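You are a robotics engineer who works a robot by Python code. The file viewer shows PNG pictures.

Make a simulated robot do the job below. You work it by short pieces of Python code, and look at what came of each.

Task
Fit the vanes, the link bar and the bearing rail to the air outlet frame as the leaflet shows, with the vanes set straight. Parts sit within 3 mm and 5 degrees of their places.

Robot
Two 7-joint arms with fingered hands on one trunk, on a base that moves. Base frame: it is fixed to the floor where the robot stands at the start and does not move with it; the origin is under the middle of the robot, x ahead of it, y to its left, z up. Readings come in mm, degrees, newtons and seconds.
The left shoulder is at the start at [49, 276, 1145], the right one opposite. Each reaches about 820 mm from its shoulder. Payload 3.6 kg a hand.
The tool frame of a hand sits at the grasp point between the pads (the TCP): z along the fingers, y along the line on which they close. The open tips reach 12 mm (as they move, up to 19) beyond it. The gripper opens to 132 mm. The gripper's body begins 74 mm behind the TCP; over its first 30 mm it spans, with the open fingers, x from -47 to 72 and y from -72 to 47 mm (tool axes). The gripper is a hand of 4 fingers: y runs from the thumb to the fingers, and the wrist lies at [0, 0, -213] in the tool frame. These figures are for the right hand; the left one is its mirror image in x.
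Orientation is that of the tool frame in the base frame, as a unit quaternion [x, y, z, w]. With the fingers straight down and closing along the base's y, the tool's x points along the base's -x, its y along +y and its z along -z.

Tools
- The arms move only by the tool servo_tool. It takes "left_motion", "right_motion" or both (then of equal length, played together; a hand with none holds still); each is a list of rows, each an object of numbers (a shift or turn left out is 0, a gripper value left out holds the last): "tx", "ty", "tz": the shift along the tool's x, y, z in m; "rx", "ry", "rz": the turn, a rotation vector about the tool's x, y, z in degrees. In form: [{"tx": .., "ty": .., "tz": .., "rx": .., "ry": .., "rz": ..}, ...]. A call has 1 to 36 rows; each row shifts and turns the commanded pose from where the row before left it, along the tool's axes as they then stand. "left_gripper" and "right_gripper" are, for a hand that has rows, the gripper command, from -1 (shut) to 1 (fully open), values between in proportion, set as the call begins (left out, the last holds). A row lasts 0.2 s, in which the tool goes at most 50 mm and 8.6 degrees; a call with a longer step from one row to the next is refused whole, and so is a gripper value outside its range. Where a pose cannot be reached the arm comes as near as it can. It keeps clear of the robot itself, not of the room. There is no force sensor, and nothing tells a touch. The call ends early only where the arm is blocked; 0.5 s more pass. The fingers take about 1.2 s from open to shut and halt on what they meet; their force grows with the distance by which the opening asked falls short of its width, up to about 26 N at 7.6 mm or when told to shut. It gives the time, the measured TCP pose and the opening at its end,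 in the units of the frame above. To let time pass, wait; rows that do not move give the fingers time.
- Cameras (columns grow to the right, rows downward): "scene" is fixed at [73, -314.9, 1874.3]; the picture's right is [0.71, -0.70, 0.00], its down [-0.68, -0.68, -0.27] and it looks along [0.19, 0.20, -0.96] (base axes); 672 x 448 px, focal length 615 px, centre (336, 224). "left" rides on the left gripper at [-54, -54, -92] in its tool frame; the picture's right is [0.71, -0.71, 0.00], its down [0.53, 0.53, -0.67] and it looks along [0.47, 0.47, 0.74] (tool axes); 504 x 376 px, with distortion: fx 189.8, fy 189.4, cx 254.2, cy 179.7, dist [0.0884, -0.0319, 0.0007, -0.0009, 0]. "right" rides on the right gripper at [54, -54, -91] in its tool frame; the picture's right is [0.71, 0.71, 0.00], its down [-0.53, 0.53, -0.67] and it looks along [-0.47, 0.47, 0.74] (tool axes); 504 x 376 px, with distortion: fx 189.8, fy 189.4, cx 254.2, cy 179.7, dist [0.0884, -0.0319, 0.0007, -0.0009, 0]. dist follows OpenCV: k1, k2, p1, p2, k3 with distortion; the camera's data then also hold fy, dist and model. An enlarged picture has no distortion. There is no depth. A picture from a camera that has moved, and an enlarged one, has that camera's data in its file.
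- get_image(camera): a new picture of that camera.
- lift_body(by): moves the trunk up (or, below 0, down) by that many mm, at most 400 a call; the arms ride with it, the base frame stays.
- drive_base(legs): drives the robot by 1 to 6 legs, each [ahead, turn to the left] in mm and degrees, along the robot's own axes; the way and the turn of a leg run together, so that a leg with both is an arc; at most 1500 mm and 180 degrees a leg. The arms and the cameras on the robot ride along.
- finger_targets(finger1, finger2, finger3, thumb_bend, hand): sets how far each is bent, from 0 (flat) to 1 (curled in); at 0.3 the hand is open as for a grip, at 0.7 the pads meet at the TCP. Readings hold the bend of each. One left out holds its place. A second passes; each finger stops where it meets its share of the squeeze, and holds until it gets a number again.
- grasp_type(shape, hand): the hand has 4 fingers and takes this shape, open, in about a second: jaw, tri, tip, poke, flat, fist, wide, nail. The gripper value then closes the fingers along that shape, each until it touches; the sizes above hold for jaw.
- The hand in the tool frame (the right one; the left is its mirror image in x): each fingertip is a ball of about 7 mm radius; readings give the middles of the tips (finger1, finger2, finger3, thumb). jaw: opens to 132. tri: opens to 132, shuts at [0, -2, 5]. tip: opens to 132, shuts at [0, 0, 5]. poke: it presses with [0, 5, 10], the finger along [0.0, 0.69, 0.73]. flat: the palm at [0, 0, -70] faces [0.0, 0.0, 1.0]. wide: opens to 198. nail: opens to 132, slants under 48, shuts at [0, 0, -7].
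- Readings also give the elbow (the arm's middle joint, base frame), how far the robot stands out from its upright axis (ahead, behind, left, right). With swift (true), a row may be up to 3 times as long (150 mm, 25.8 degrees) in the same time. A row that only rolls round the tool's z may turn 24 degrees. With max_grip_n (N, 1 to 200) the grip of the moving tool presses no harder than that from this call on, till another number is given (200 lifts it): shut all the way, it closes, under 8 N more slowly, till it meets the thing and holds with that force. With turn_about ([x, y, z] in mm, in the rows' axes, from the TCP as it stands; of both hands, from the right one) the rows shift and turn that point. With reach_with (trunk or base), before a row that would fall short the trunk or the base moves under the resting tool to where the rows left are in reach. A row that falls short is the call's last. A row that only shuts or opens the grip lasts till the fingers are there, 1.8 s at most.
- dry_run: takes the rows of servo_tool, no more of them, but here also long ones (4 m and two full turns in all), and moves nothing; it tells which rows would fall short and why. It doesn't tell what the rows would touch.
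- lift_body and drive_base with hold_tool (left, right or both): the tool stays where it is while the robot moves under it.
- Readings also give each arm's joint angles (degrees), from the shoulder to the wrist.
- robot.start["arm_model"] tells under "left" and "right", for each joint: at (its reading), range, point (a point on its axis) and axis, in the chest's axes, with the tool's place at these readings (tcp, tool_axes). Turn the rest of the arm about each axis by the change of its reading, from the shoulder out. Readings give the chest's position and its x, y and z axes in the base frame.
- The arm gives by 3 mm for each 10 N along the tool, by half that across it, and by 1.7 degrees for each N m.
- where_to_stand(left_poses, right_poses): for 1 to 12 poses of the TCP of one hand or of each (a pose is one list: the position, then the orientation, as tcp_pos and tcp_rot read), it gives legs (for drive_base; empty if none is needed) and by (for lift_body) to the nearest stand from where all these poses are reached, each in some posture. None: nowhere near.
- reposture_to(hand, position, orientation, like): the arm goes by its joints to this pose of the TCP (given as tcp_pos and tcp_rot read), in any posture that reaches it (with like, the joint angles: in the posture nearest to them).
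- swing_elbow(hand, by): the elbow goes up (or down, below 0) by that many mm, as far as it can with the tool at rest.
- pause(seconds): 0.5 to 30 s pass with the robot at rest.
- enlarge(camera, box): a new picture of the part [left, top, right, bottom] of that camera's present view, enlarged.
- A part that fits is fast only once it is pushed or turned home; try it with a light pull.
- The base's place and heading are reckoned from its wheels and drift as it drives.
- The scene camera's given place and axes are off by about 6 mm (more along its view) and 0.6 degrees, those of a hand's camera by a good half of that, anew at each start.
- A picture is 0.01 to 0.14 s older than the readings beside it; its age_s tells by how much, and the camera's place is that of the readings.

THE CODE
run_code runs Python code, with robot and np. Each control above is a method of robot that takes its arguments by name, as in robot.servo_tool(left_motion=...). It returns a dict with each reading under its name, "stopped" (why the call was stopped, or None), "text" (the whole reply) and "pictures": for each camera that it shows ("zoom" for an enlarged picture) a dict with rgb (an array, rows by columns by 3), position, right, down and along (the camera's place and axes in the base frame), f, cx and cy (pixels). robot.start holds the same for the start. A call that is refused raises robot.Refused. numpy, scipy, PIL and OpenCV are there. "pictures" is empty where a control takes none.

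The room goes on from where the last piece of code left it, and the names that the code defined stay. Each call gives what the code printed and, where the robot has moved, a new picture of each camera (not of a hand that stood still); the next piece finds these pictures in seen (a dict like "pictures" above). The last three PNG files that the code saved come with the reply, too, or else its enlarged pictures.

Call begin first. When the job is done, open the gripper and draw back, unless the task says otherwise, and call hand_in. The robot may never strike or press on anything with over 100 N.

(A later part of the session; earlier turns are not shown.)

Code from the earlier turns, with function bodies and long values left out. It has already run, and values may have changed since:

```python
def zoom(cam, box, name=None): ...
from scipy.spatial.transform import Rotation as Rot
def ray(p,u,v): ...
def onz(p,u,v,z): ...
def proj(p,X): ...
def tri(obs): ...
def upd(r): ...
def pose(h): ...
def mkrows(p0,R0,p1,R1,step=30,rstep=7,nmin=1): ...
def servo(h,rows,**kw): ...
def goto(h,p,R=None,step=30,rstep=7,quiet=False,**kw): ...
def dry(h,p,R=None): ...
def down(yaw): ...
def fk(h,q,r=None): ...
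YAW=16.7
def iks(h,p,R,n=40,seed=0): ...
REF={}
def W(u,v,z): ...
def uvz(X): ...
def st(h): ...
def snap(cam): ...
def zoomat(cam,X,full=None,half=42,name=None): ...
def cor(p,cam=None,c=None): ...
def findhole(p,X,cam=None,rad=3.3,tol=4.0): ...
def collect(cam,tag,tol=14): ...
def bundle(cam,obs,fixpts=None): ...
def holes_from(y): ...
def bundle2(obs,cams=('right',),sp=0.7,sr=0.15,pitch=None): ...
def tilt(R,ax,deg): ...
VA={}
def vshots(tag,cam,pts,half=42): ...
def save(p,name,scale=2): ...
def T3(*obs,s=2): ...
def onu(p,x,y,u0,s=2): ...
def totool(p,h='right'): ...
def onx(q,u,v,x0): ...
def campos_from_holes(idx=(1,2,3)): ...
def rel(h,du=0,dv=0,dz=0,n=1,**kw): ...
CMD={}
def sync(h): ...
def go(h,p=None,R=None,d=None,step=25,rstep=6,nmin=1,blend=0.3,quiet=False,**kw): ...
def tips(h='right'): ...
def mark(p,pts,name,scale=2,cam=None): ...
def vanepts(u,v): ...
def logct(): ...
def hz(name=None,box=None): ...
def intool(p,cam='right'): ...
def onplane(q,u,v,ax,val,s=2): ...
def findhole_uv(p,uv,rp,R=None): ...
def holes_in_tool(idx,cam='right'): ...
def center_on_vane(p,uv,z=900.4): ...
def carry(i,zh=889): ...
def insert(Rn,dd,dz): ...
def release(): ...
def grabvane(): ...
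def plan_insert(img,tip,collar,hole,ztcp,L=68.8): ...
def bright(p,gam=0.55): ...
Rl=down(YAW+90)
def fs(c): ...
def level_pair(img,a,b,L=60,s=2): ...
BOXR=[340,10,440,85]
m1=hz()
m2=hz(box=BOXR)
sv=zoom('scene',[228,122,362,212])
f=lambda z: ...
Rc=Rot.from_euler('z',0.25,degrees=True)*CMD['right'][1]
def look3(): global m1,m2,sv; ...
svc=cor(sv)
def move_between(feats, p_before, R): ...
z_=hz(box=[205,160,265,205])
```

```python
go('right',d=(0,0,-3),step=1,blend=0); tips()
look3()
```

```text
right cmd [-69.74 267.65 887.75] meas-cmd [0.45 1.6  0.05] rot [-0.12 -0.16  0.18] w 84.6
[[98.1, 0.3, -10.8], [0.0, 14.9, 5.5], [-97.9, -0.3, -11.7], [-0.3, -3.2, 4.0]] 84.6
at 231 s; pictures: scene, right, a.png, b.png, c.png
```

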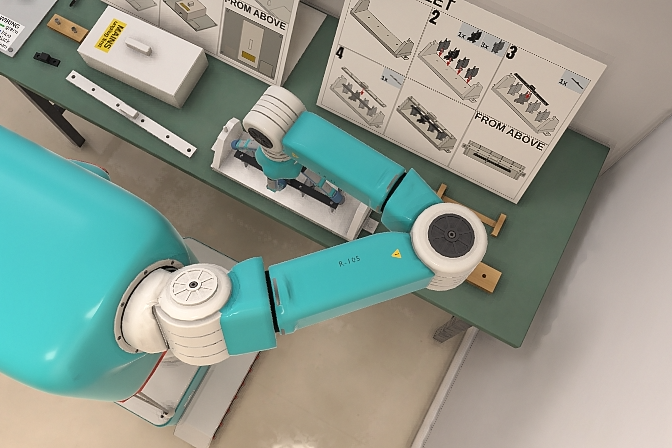

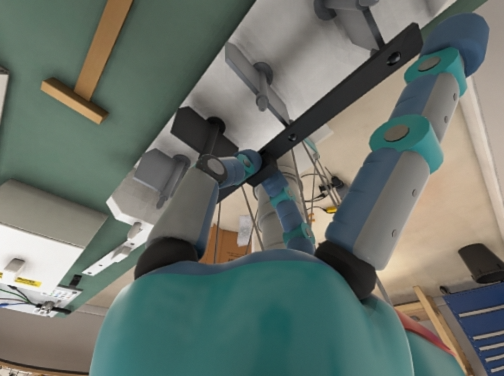

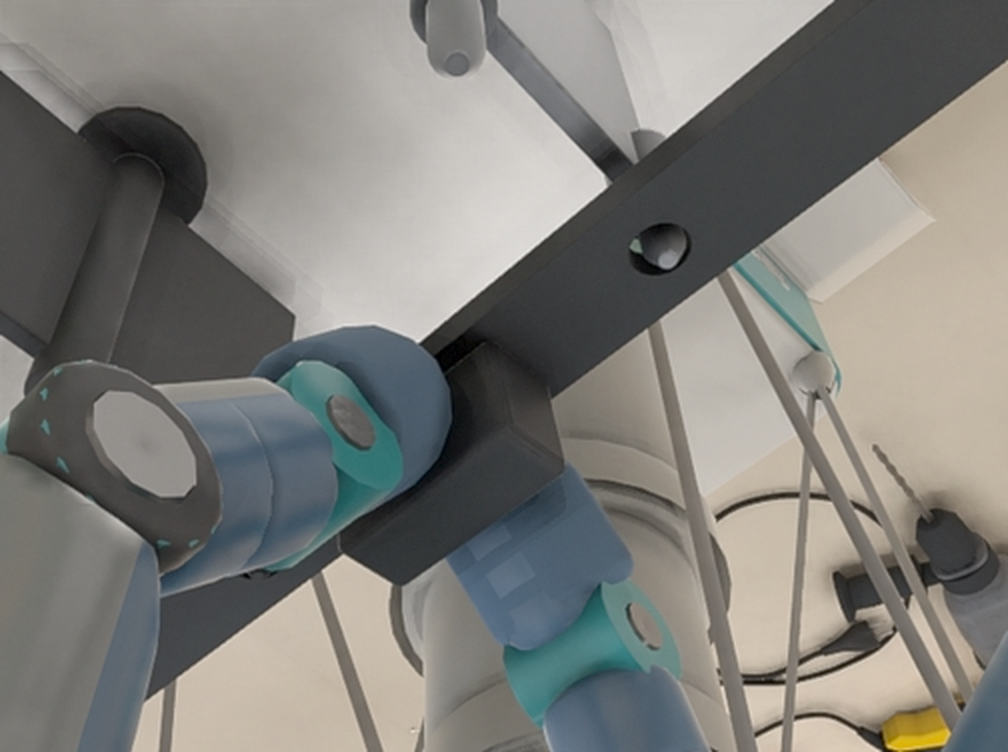

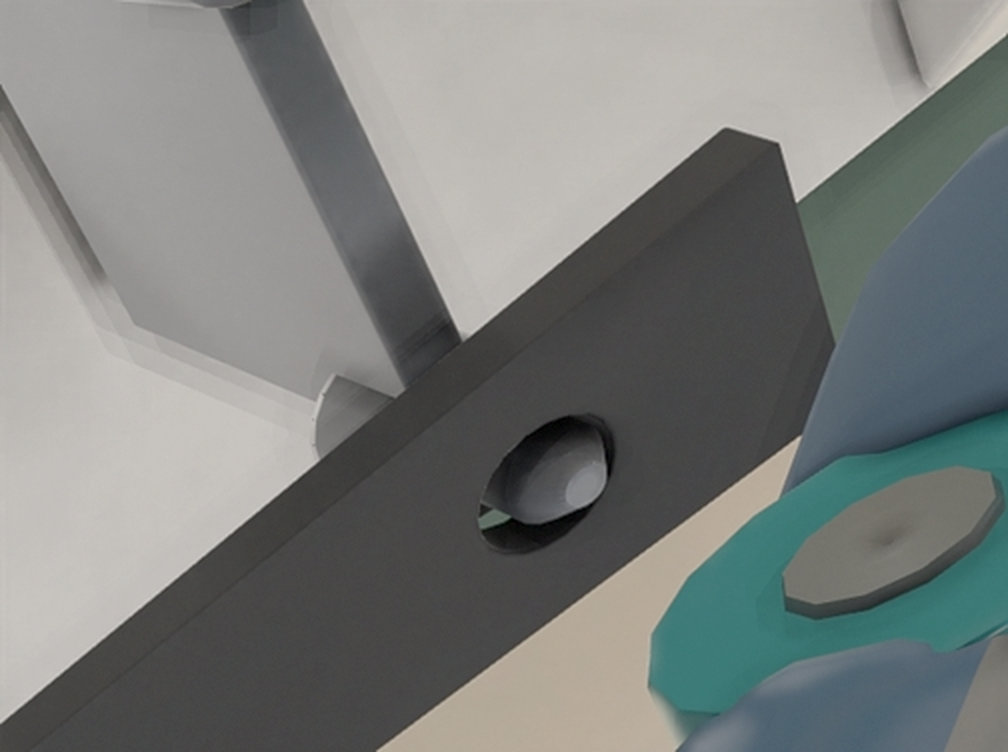

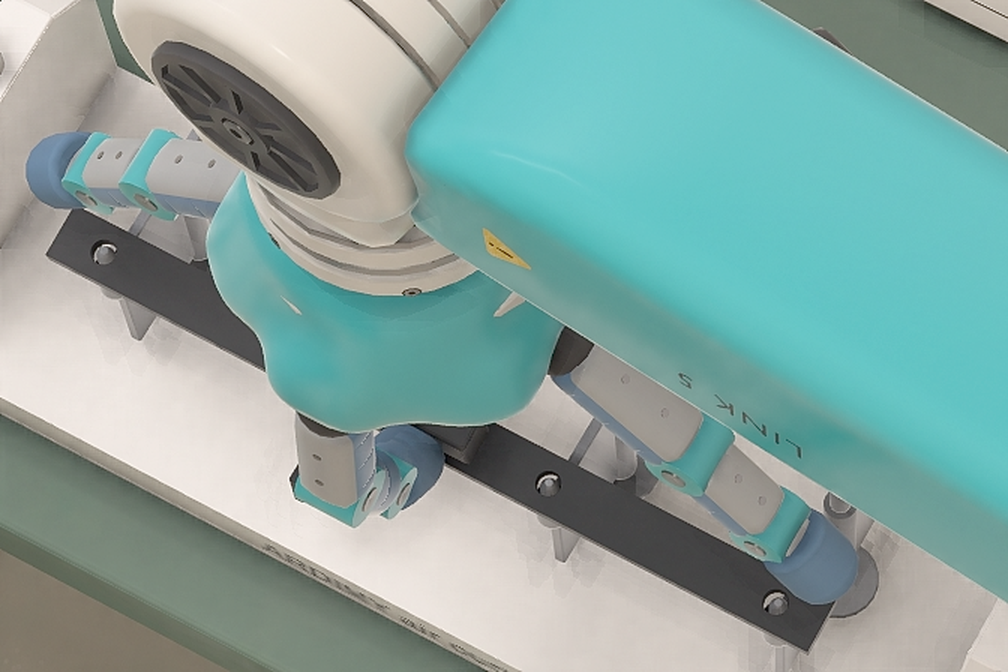

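```python
go('right',d=(-0.4,-0.6,-4),step=1,blend=0); tips()
go('right',d=(0,0,-3),step=1,blend=0); tips()
look3()
```

```text
right cmd [-70.14 267.05 883.75] meas-cmd [-0.16  2.42 -0.05] rot [-0.12 -0.16  0.18] w 84.6
[[98.1, 0.3, -10.8], [0.0, 14.9, 5.5], [-97.9, -0.3, -11.7], [-0.3, -3.2, 4.0]] 84.6
right cmd [-70.14 267.05 880.75] meas-cmd [-0.3  -0.24  2.45] rot [ 0.04 -0.13  0.18] w 84.4
[[98.1, 0.3, -10.8], [0.0, 14.9, 5.5], [-97.9, -0.3, -11.7], [-0.3, -3.2, 4.0]] 84.4
at 234 s; pictures: scene, right, a.png, b.png, c.png
```

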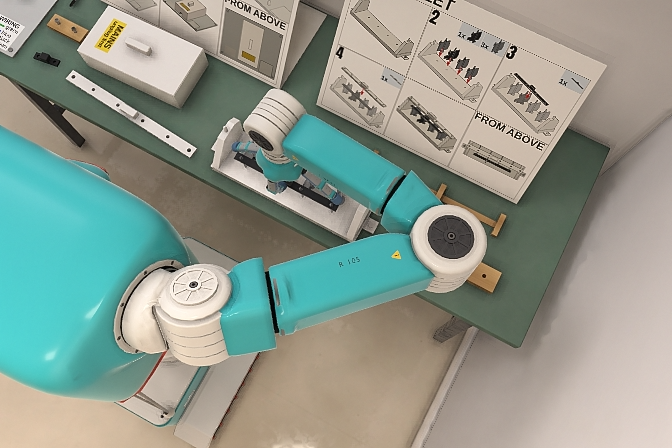

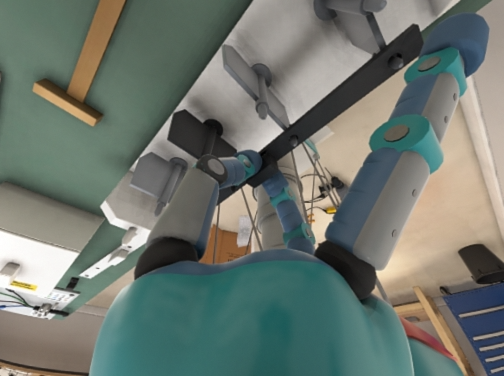

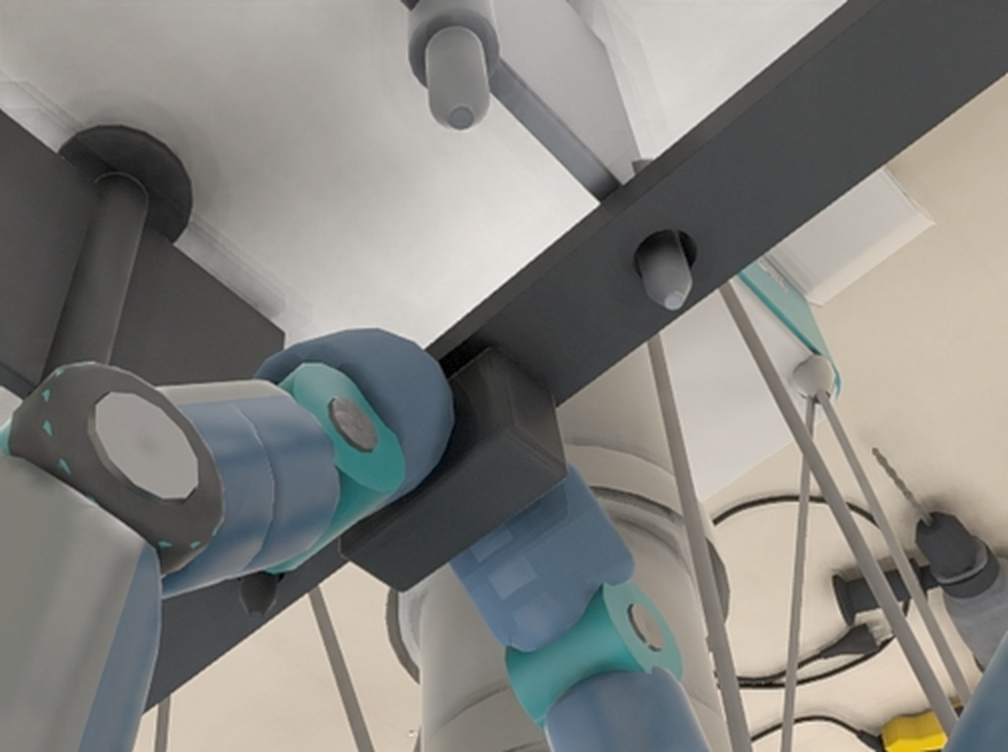

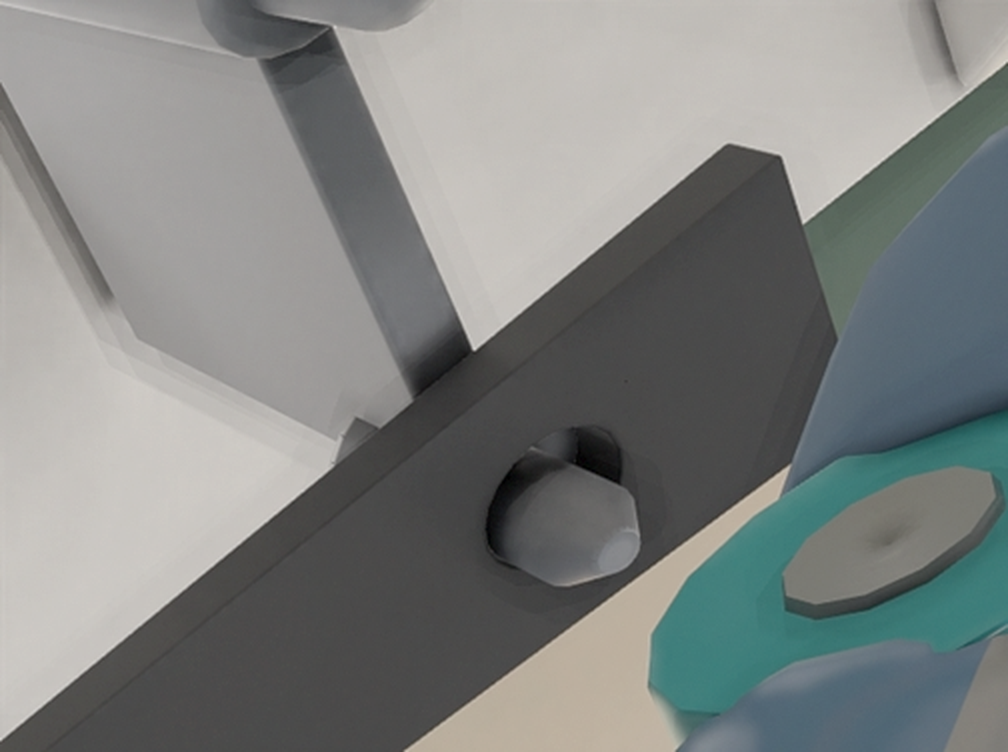

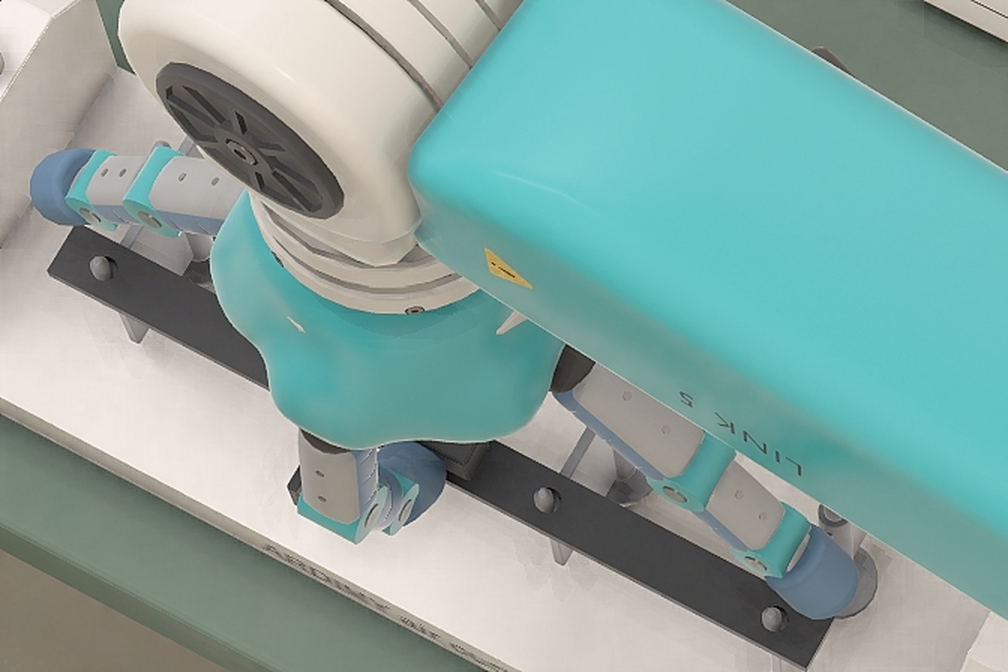

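```python
go('right',d=(0,0.5,2.3),step=1,blend=0); tips()
look3()
```

```text
right cmd [-70.14 267.55 883.05] meas-cmd [ 0.3   0.38 -0.05] rot [ 0.04 -0.13  0.18] w 84.4
[[98.1, 0.3, -10.8], [0.0, 14.9, 5.5], [-97.9, -0.3, -11.7], [-0.3, -3.2, 4.0]] 84.4
at 234 s; pictures: scene, a.png, b.png, c.png
```

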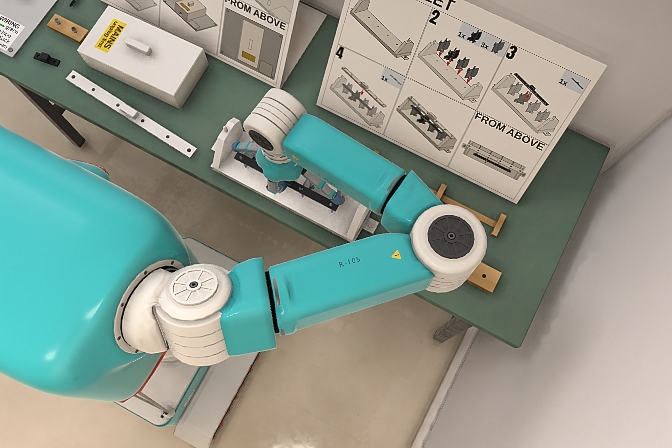

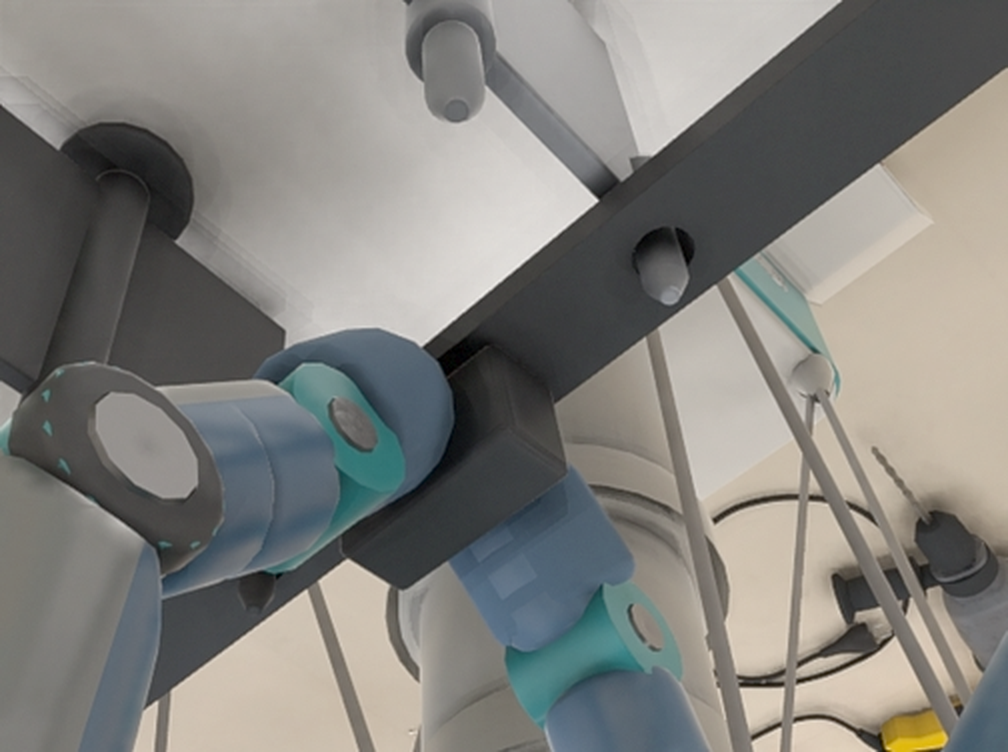

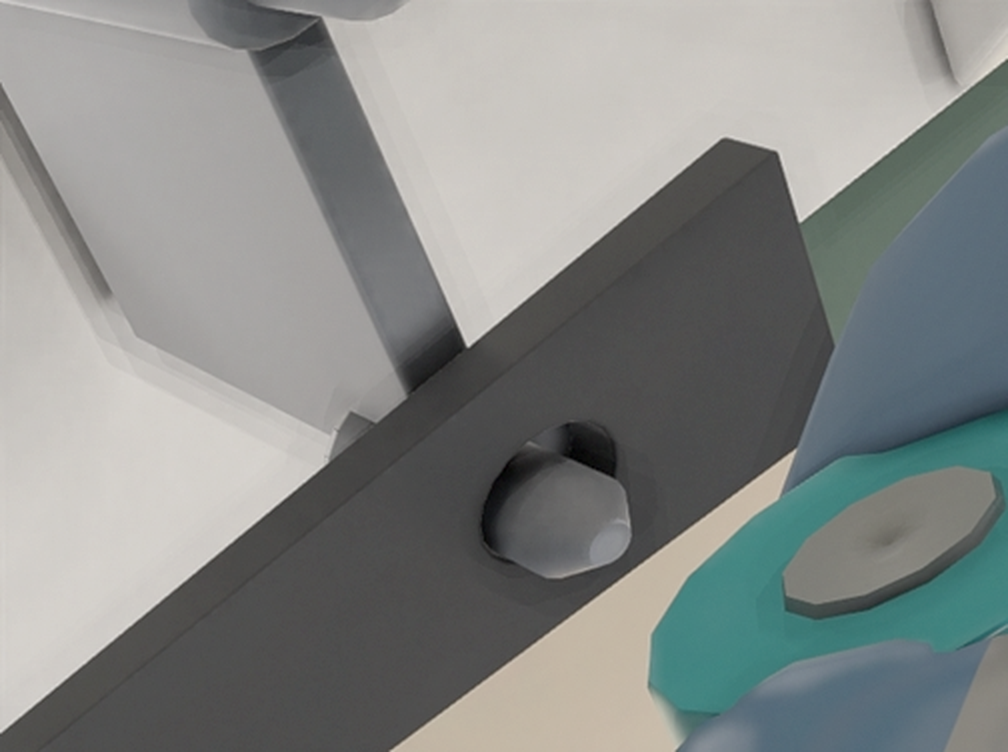

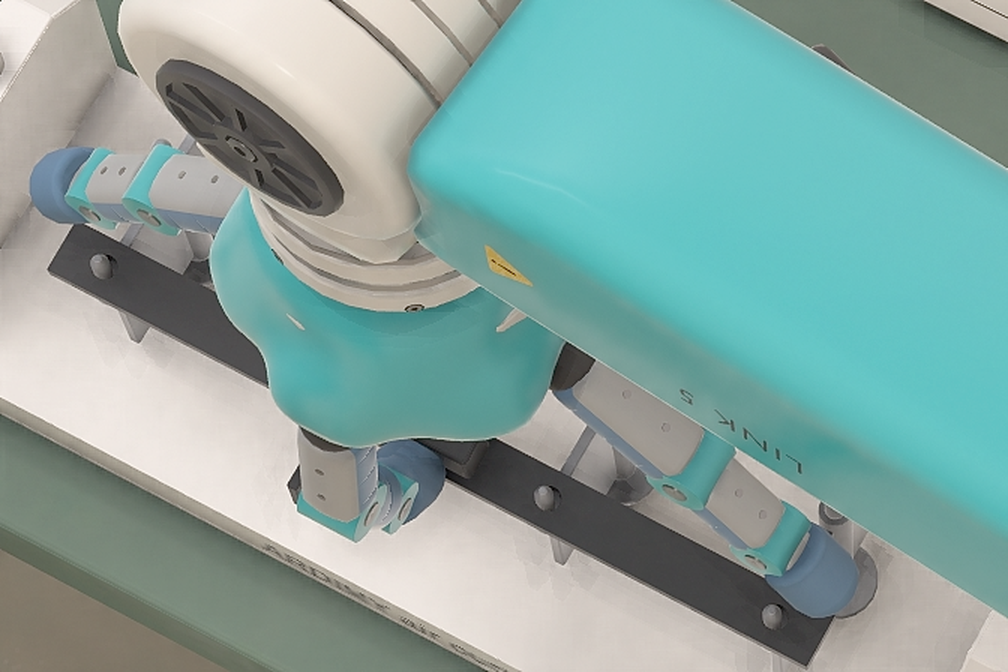

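```python
go('right',d=(0,1.0,1.5),step=1,blend=0); tips()
m1=hz(); save(bright(m1,0.7),'a.png')
r=upd(robot.finger_targets(hand='right',finger1=0,finger3=0,finger2=0.60,thumb_bend=0.645)); tips(); print(r['right_bend'])
m1=hz(); save(bright(m1,0.7),'b.png')
sv=zoom('scene',[228,122,362,212]); sv['cam']='scene'; save(bright(sv,0.7),'c.png',1.5)
```

```text
right cmd [-70.14 268.55 884.55] meas-cmd [ 1.05  0.03 -2.55] rot [ 0.04 -0.13  0.18] w 84.4
[[98.1, 0.3, -10.8], [0.0, 14.9, 5.5], [-97.9, -0.3, -11.7], [-0.3, -3.2, 4.0]] 84.4
[[98.1, 0.3, -10.8], [-0.1, 23.0, 5.0], [-97.9, -0.3, -11.7], [-0.1, -16.8, 5.6]] 85.9
[0.0, 0.6, 0.01, 0.64]
at 236 s; pictures: scene, a.png, b.png, c.png
```

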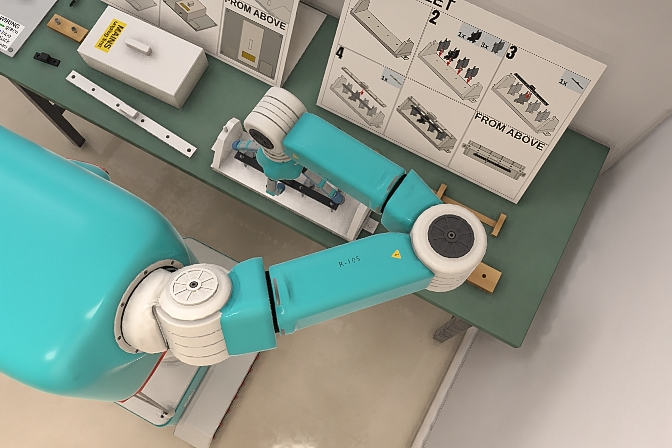

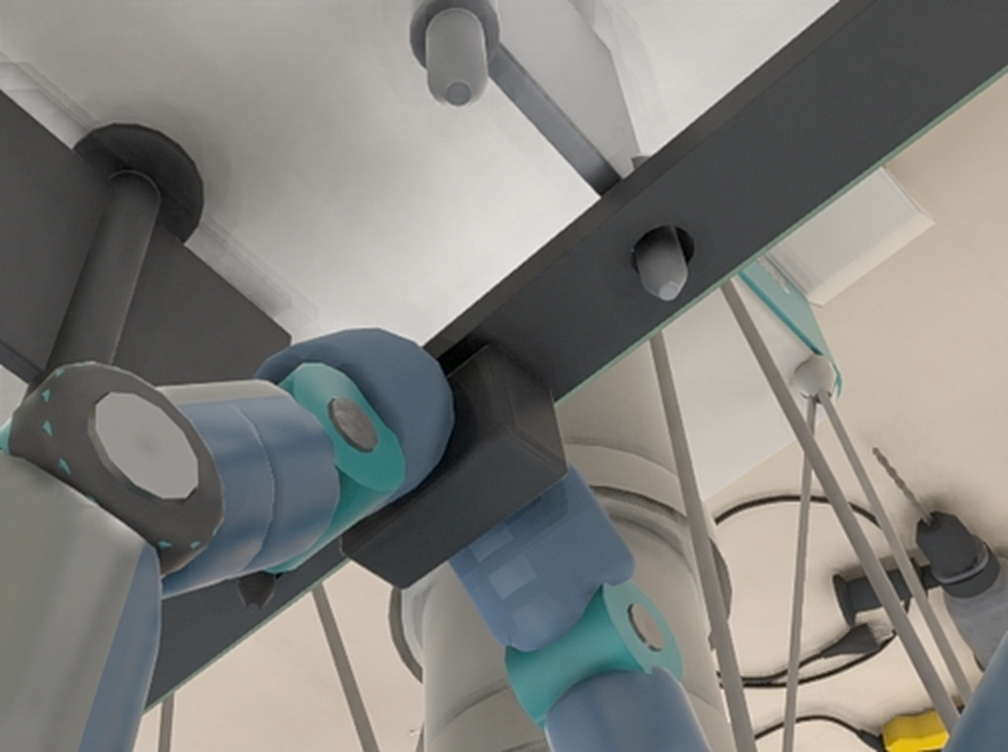

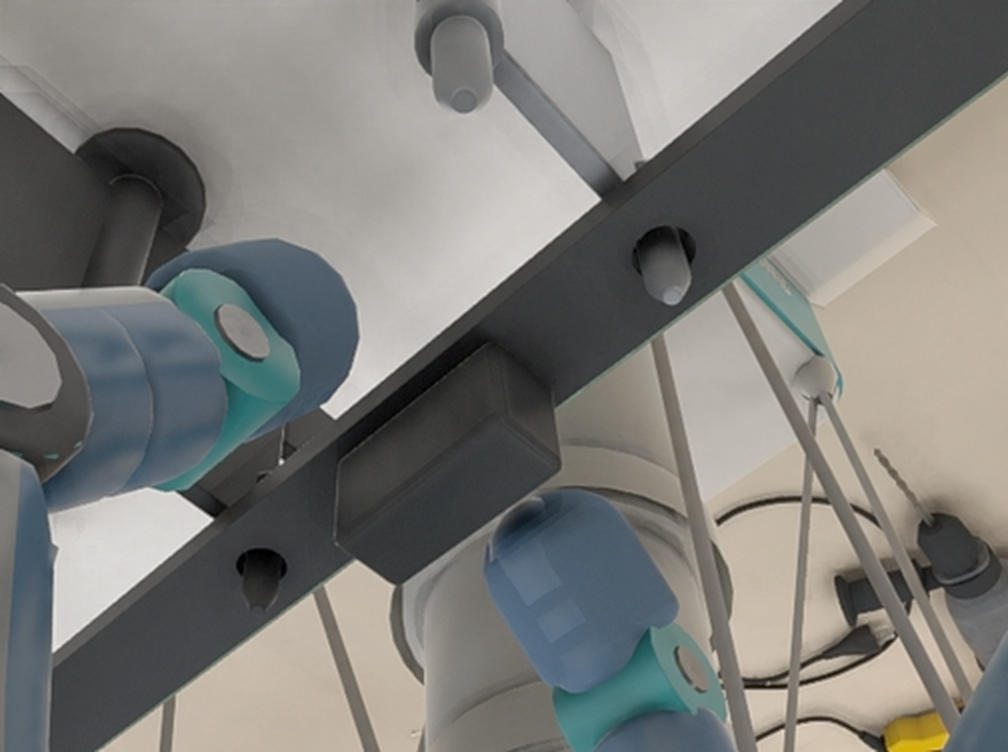

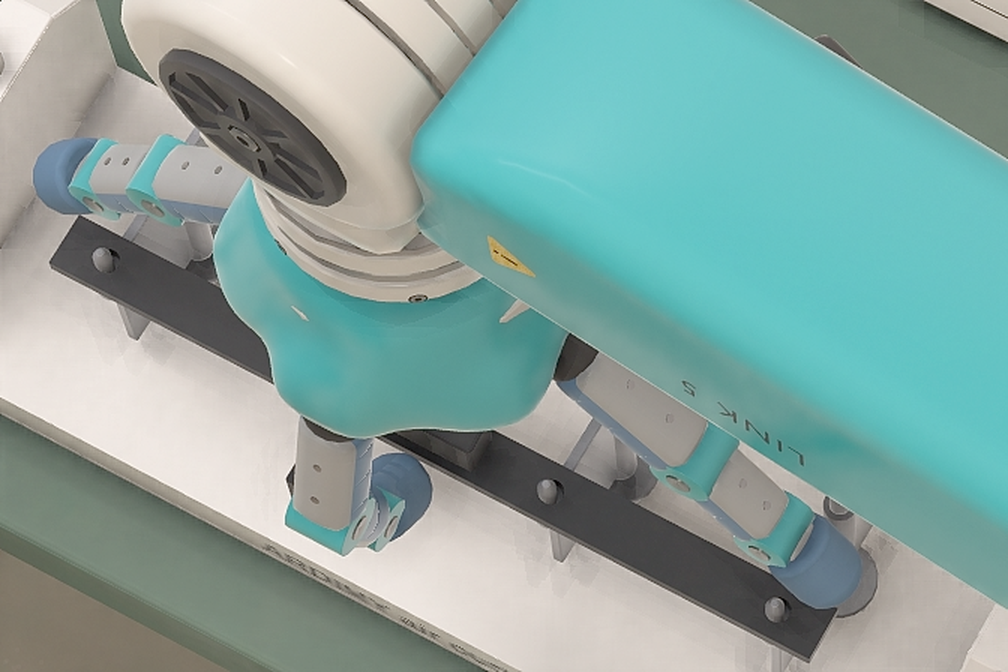

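```python
go('right',d=(0,0,30),step=8,blend=0,quiet=True)
go('right',d=(0,0,60),R=Rl,quiet=True)
sync('left'); st('left')
go('left',W(560,250,1130)); st('left')
rc=cor(REF['rail'])
RH=[onz(rc,*uv,810) for uv in [(63,54),(155,113),(268,185),(382,257),(499,331),(597,393)]]
print(uvz(RH),np.linalg.norm(np.diff(RH,axis=0),axis=1))
print('box bottom',uvz(onz(rc,558,203,803)))
o,d=ray(rc,527,141);B=onz(rc,558,203,803);t=((B-o)[:2]@d[:2])/(d[:2]@d[:2]);print('box top',uvz(o+t*d),uvz(onz(rc,222,0,(o+t*d)[2])))
dry('right',W(277,258,960),Rl);dry('right',W(277,258,822),Rl)
```

```text
left uvz [ 453.62  291.65 1120.7 ] q [94.5, 81.8, -56.9, 116.0, -62.3, 105.9, -28.7] elbow uvz [ 679.19  128.6  1243.9 ] chest z 1121.5
left cmd [ 560.  250. 1130.] meas-cmd [-0.25 -0.63  0.7 ] rot [0. 0. 0.] w 131.8
left uvz [ 559.75  249.37 1130.7 ] q [87.3, 102.1, -53.2, 116.4, -60.2, 107.8, -48.3] elbow uvz [ 715.23   28.32 1242.7 ] chest z 1121.5
[[413.42 264.37 810.  ]
 [363.77 260.49 810.  ]
 [303.75 255.98 810.  ]
 [244.27 251.74 810.  ]
 [184.12 247.41 810.  ]
 [134.43 243.82 810.  ]] [49.8  60.19 59.63 60.31 49.81]
box bottom [197.87 309.59 803.  ]
box top [197.66 309.92 856.51] [339.83 303.04 856.51]
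every row is in reach
right fingertips at the last pose, as now bent (base frame): [[195.0, 246.0, 973.0], [145.0, 334.0, 957.0], [140.0, 434.0, 973.0], [183.0, 345.0, 957.0]]
every row is in reach
right fingertips at the last pose, as now bent (base frame): [[195.0, 247.0, 835.0], [145.0, 334.0, 819.0], [139.0, 435.0, 836.0], [182.0, 345.0, 819.0]]
at 240 s; pictures: scene, right, left
```

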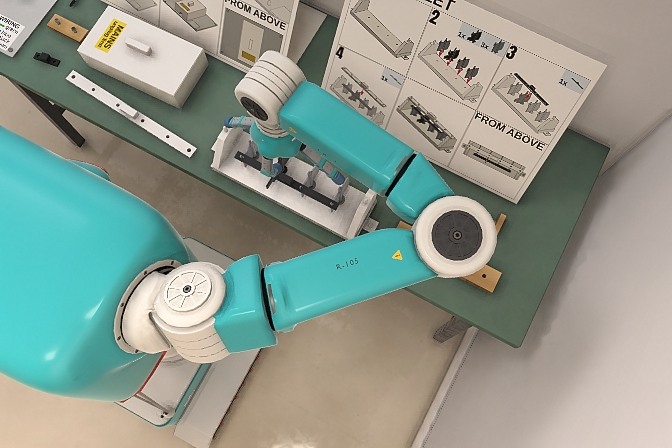

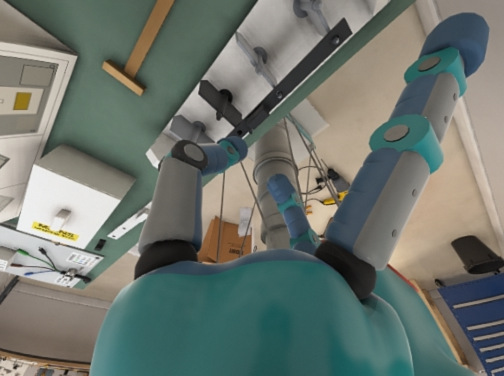

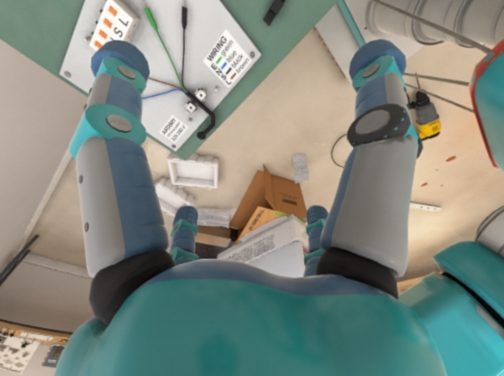

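```python
Rr=down(YAW+90-4.2)
r=upd(robot.finger_targets(hand='right',finger1=0,finger3=0,finger2=0.62,thumb_bend=0.62)); tips()
go('right',W(150,262,975),Rr); st('right')
go('right',W(274,254,950),Rr); st('right'); logct()
vshots('r1','right',{1:W(274,254,815),2:W(160,245,810),3:W(230,305,850)},half=60)
save(VA['r11'],'a.png');save(VA['r13'],'b.png')
sv=zoom('scene',[205,110,385,230]); sv['cam']='scene'; save(bright(sv,0.8),'c.png',1.5)
```

```text
[[98.1, 0.3, -10.8], [0.0, 20.2, 5.7], [-97.9, -0.3, -11.7], [0.5, -19.8, 5.3]] 86.9
right cmd [150. 262. 975.] meas-cmd [-1.99 -0.54  2.3 ] rot [-0.16 -0.03  0.16] w 86.9
right uvz [148.01 261.46 977.3 ] q [92.8, 26.2, -66.2, 110.5, -84.8, 95.4, 108.6] elbow uvz [-138.52  303.71 1164.5 ] chest z 1121.5
right cmd [274. 254. 950.] meas-cmd [-1.43  1.5  -1.3 ] rot [ 0.03 -0.16 -0.16] w 86.9
right uvz [272.57 255.5  948.7 ] q [98.4, 4.2, -70.3, 85.0, -88.4, 91.9, 105.8] elbow uvz [ -12.81  282.12 1154.1 ] chest z 1121.5
at 245 s; pictures: scene, right, a.png, b.png, c.png
```

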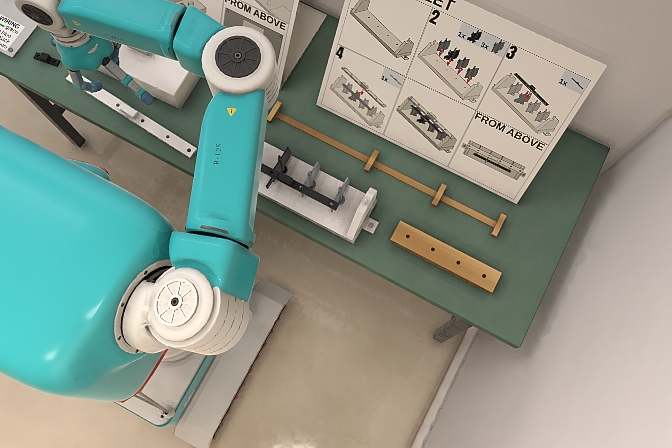

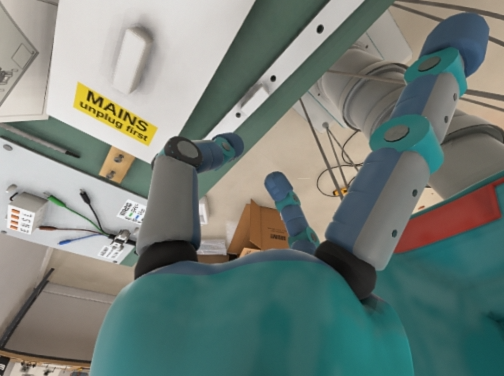

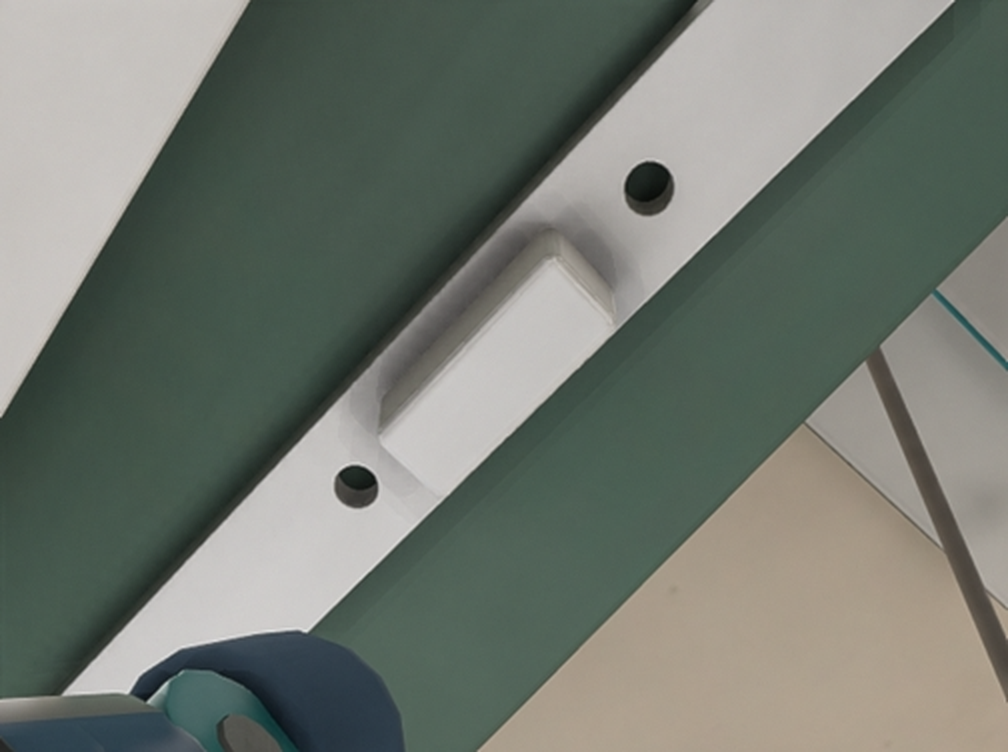

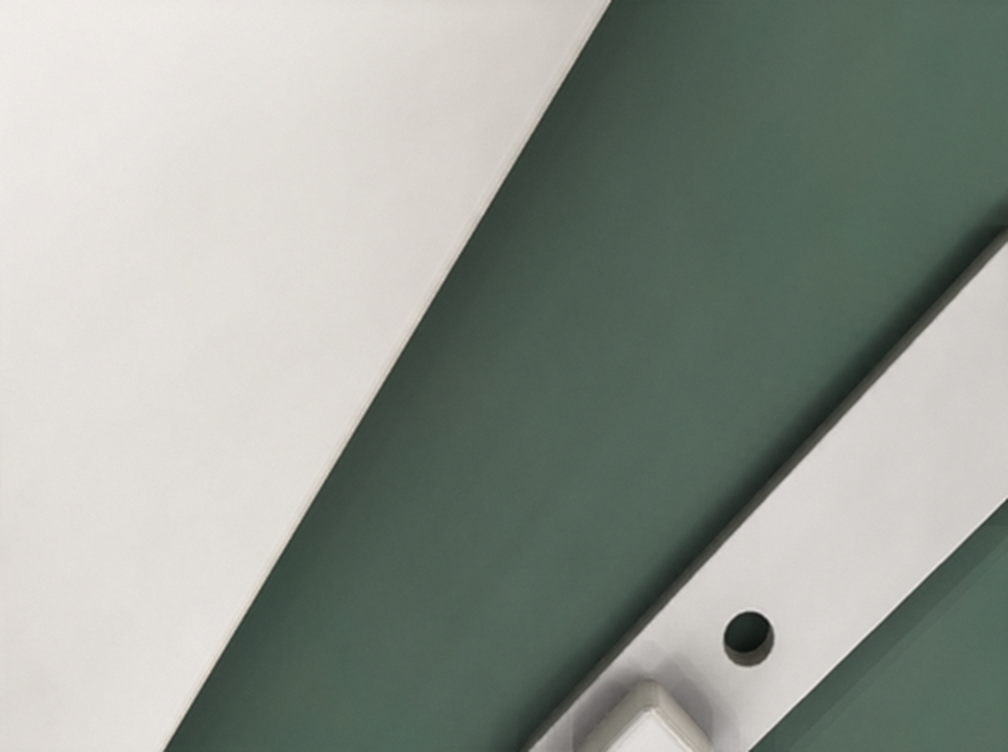

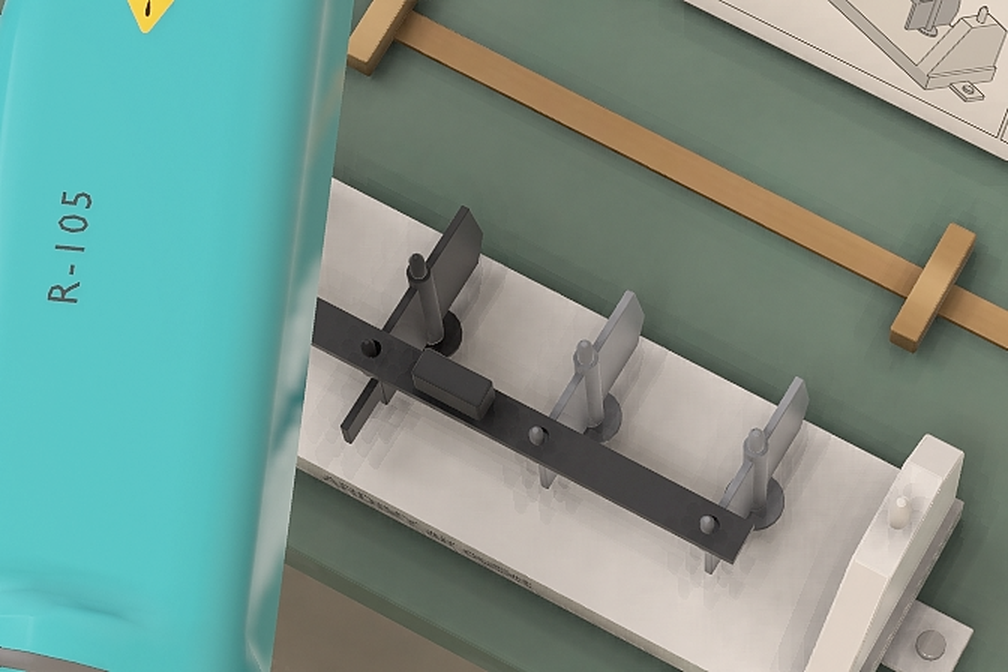

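```python
r11=VA['r11'];r13=VA['r13']
A_,B_=level_pair(r11,(356,486),(649,188));print('rail holes in tool',A_,B_)
q=intool(r11);zr=A_[2]
print('rail top z',pose('right')[0][2]-zr, CMD['right'][0][2]-zr)
for hgt in (12,14,16):
    c4=np.array([onplane(q,*uv,2,zr-hgt) for uv in [(379,436),(443,498),(613,325),(555,254)]]);print(hgt,c4.mean(0),c4[:,:2].round(1).tolist())
print('rail edges',onplane(q,713,0,2,zr),onplane(q,953,0,2,zr),onplane(q,64,692,2,zr),onplane(q,310,632,2,zr))
q3=intool(r13)
print('box edge',[onplane(q3,*uv,2,zr-47).round(1) for uv in [(611,0),(163,750)]],[onplane(q,*uv,2,zr-47).round(1) for uv in [(250,0),(3,412)]])
svc=cor(sv)
for uv in [(417,258),(585,345),(757,433)]: print('axis',uvz(onz(svc,uv[0]/1.5,uv[1]/1.5,882.7)))
for uv in [(368,345),(537,432),(708,520)]: print('crank',uvz(onz(svc,uv[0]/1.5,uv[1]/1.5,876.5)))
print('post',uvz(onz(svc,902/1.5,501/1.5,888)))
```

```text
rail holes in tool [-31.33   0.99 142.98] [ 28.67   1.25 142.98]
rail top z 805.7215845387534 806.6315845387534
12 [ -1.82   1.84 130.98] [[-19.1, -4.5], [-19.2, 8.4], [15.2, 7.9], [15.8, -4.4]]
14 [ -1.31   1.32 128.98] [[-18.4, -5.0], [-18.5, 7.9], [15.5, 7.3], [16.2, -4.9]]
16 [ -0.8    0.81 126.98] [[-17.7, -5.4], [-17.9, 7.3], [15.9, 6.7], [16.5, -5.4]]
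rail edges [ 49.04  -9.57 142.98] [ 70.82  12.18 142.98] [-93.38  -9.97 142.98] [-55.26  12.23 142.98]
box edge [array([ 59.6, -57.5,  96. ]), array([-20.8, -48.5,  96. ])] [array([ 16.7, -52.6,  96. ]), array([-37.6, -46.7,  96. ])]
axis [-40.09 292.67 882.7 ]
axis [-100.02  292.95  882.7 ]
axis [-160.31  293.53  882.7 ]
crank [-39.77 262.18 876.5 ]
crank [-99.88 262.84 876.5 ]
crank [-159.81  263.51  876.5 ]
post [-210.12  294.07  888.  ]
at 245 s; pictures: none, as the robot has not moved
```

```python
ims=[]
for th,f2 in [(0.56,0.68),(0.61,0.76)]:
    r=upd(robot.finger_targets(hand='right',finger1=0,finger3=0,finger2=f2,thumb_bend=th)); tips(); print(r['right_bend'])
    p=hz(box=[130,100,310,235]); ims.append(p)
save(ims[0],'a.png');save(ims[1],'b.png')
```

```text
[[98.6, 0.1, -11.1], [0.2, 9.6, 6.3], [-97.9, -0.3, -11.7], [-0.2, -29.8, 5.1]] 89.3
[0.0, 0.68, 0.01, 0.56]
[[98.6, 0.1, -11.1], [-0.1, -2.2, -2.5], [-97.9, -0.3, -11.7], [-0.4, -21.4, 5.4]] 87.2
[0.0, 0.76, 0.01, 0.61]
at 247 s; pictures: scene, a.png, b.png
```

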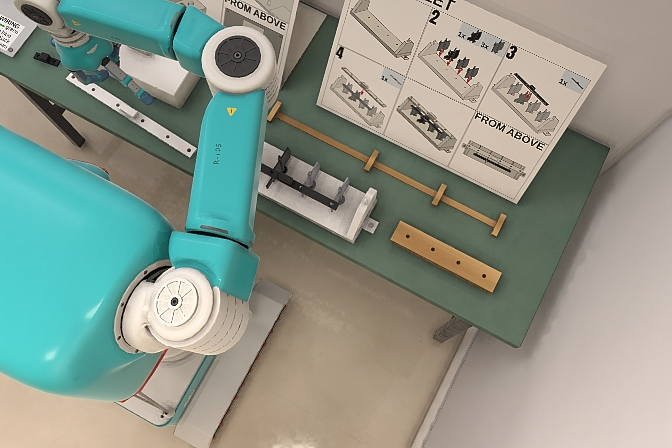

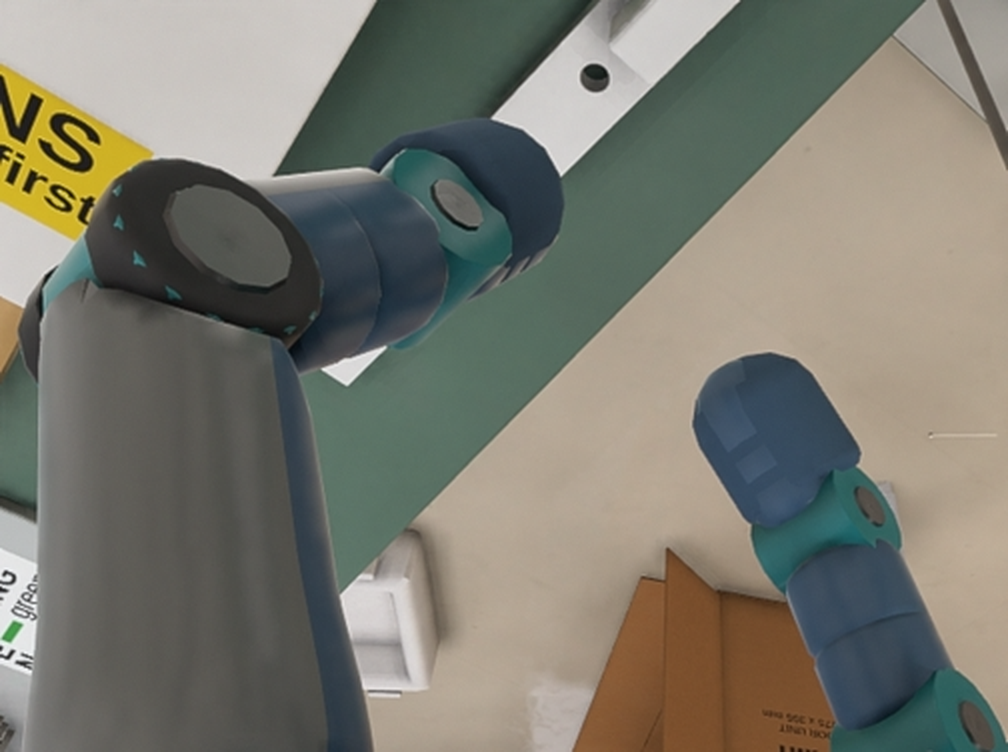

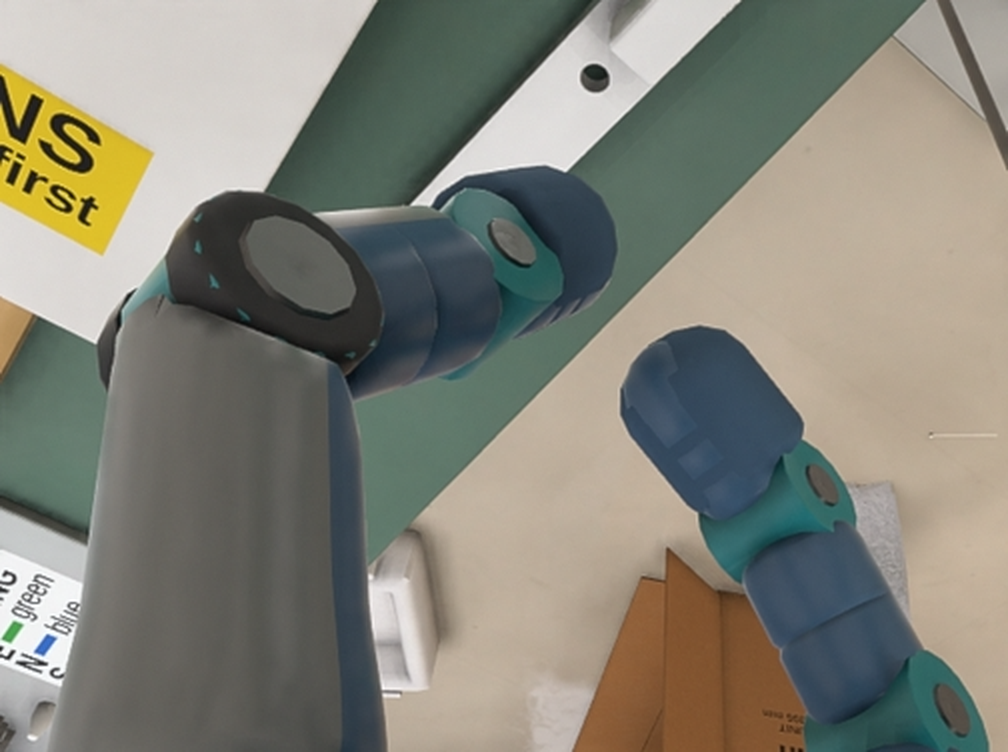

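```python
for p,uv in zip(ims,[(229,238),(299,266)]): print(onplane(intool(p),*uv,0,9))
r=upd(robot.finger_targets(hand='right',finger1=0,finger3=0,finger2=0.60,thumb_bend=0.62)); tips()
e=uvz(Rr.apply([-1.3,6.6,0]))
go('right',d=(e[0],e[1],-60),R=Rr,step=15)
go('right',d=(0,0,848-CMD['right'][0][2]),R=Rr,step=10); st('right'); logct()
n1=hz('a.png')
n2=hz('b.png',box=[100,20,300,170])
```

```text
[  9.   -52.34 -37.38]
[  9.   -47.62 -35.53]
[[98.6, 0.1, -11.1], [-0.5, 16.8, 4.2], [-97.9, -0.3, -11.7], [0.9, -20.0, 5.2]] 86.5
right cmd [275.35 247.96 889.61] meas-cmd [2.41 0.33 0.39] rot [ 0.03 -0.16 -0.16] w 86.5
right cmd [276.08 248.06 848.  ] meas-cmd [-0.21  0.29  1.5 ] rot [ 0.03 -0.16 -0.16] w 86.5
right uvz [275.87 248.35 849.5 ] q [90.2, 0.3, -80.0, 83.3, -96.2, 83.5, 106.1] elbow uvz [  -8.36  276.67 1097.7 ] chest z 1121.5
at 251 s; pictures: scene, right, a.png, b.png
```

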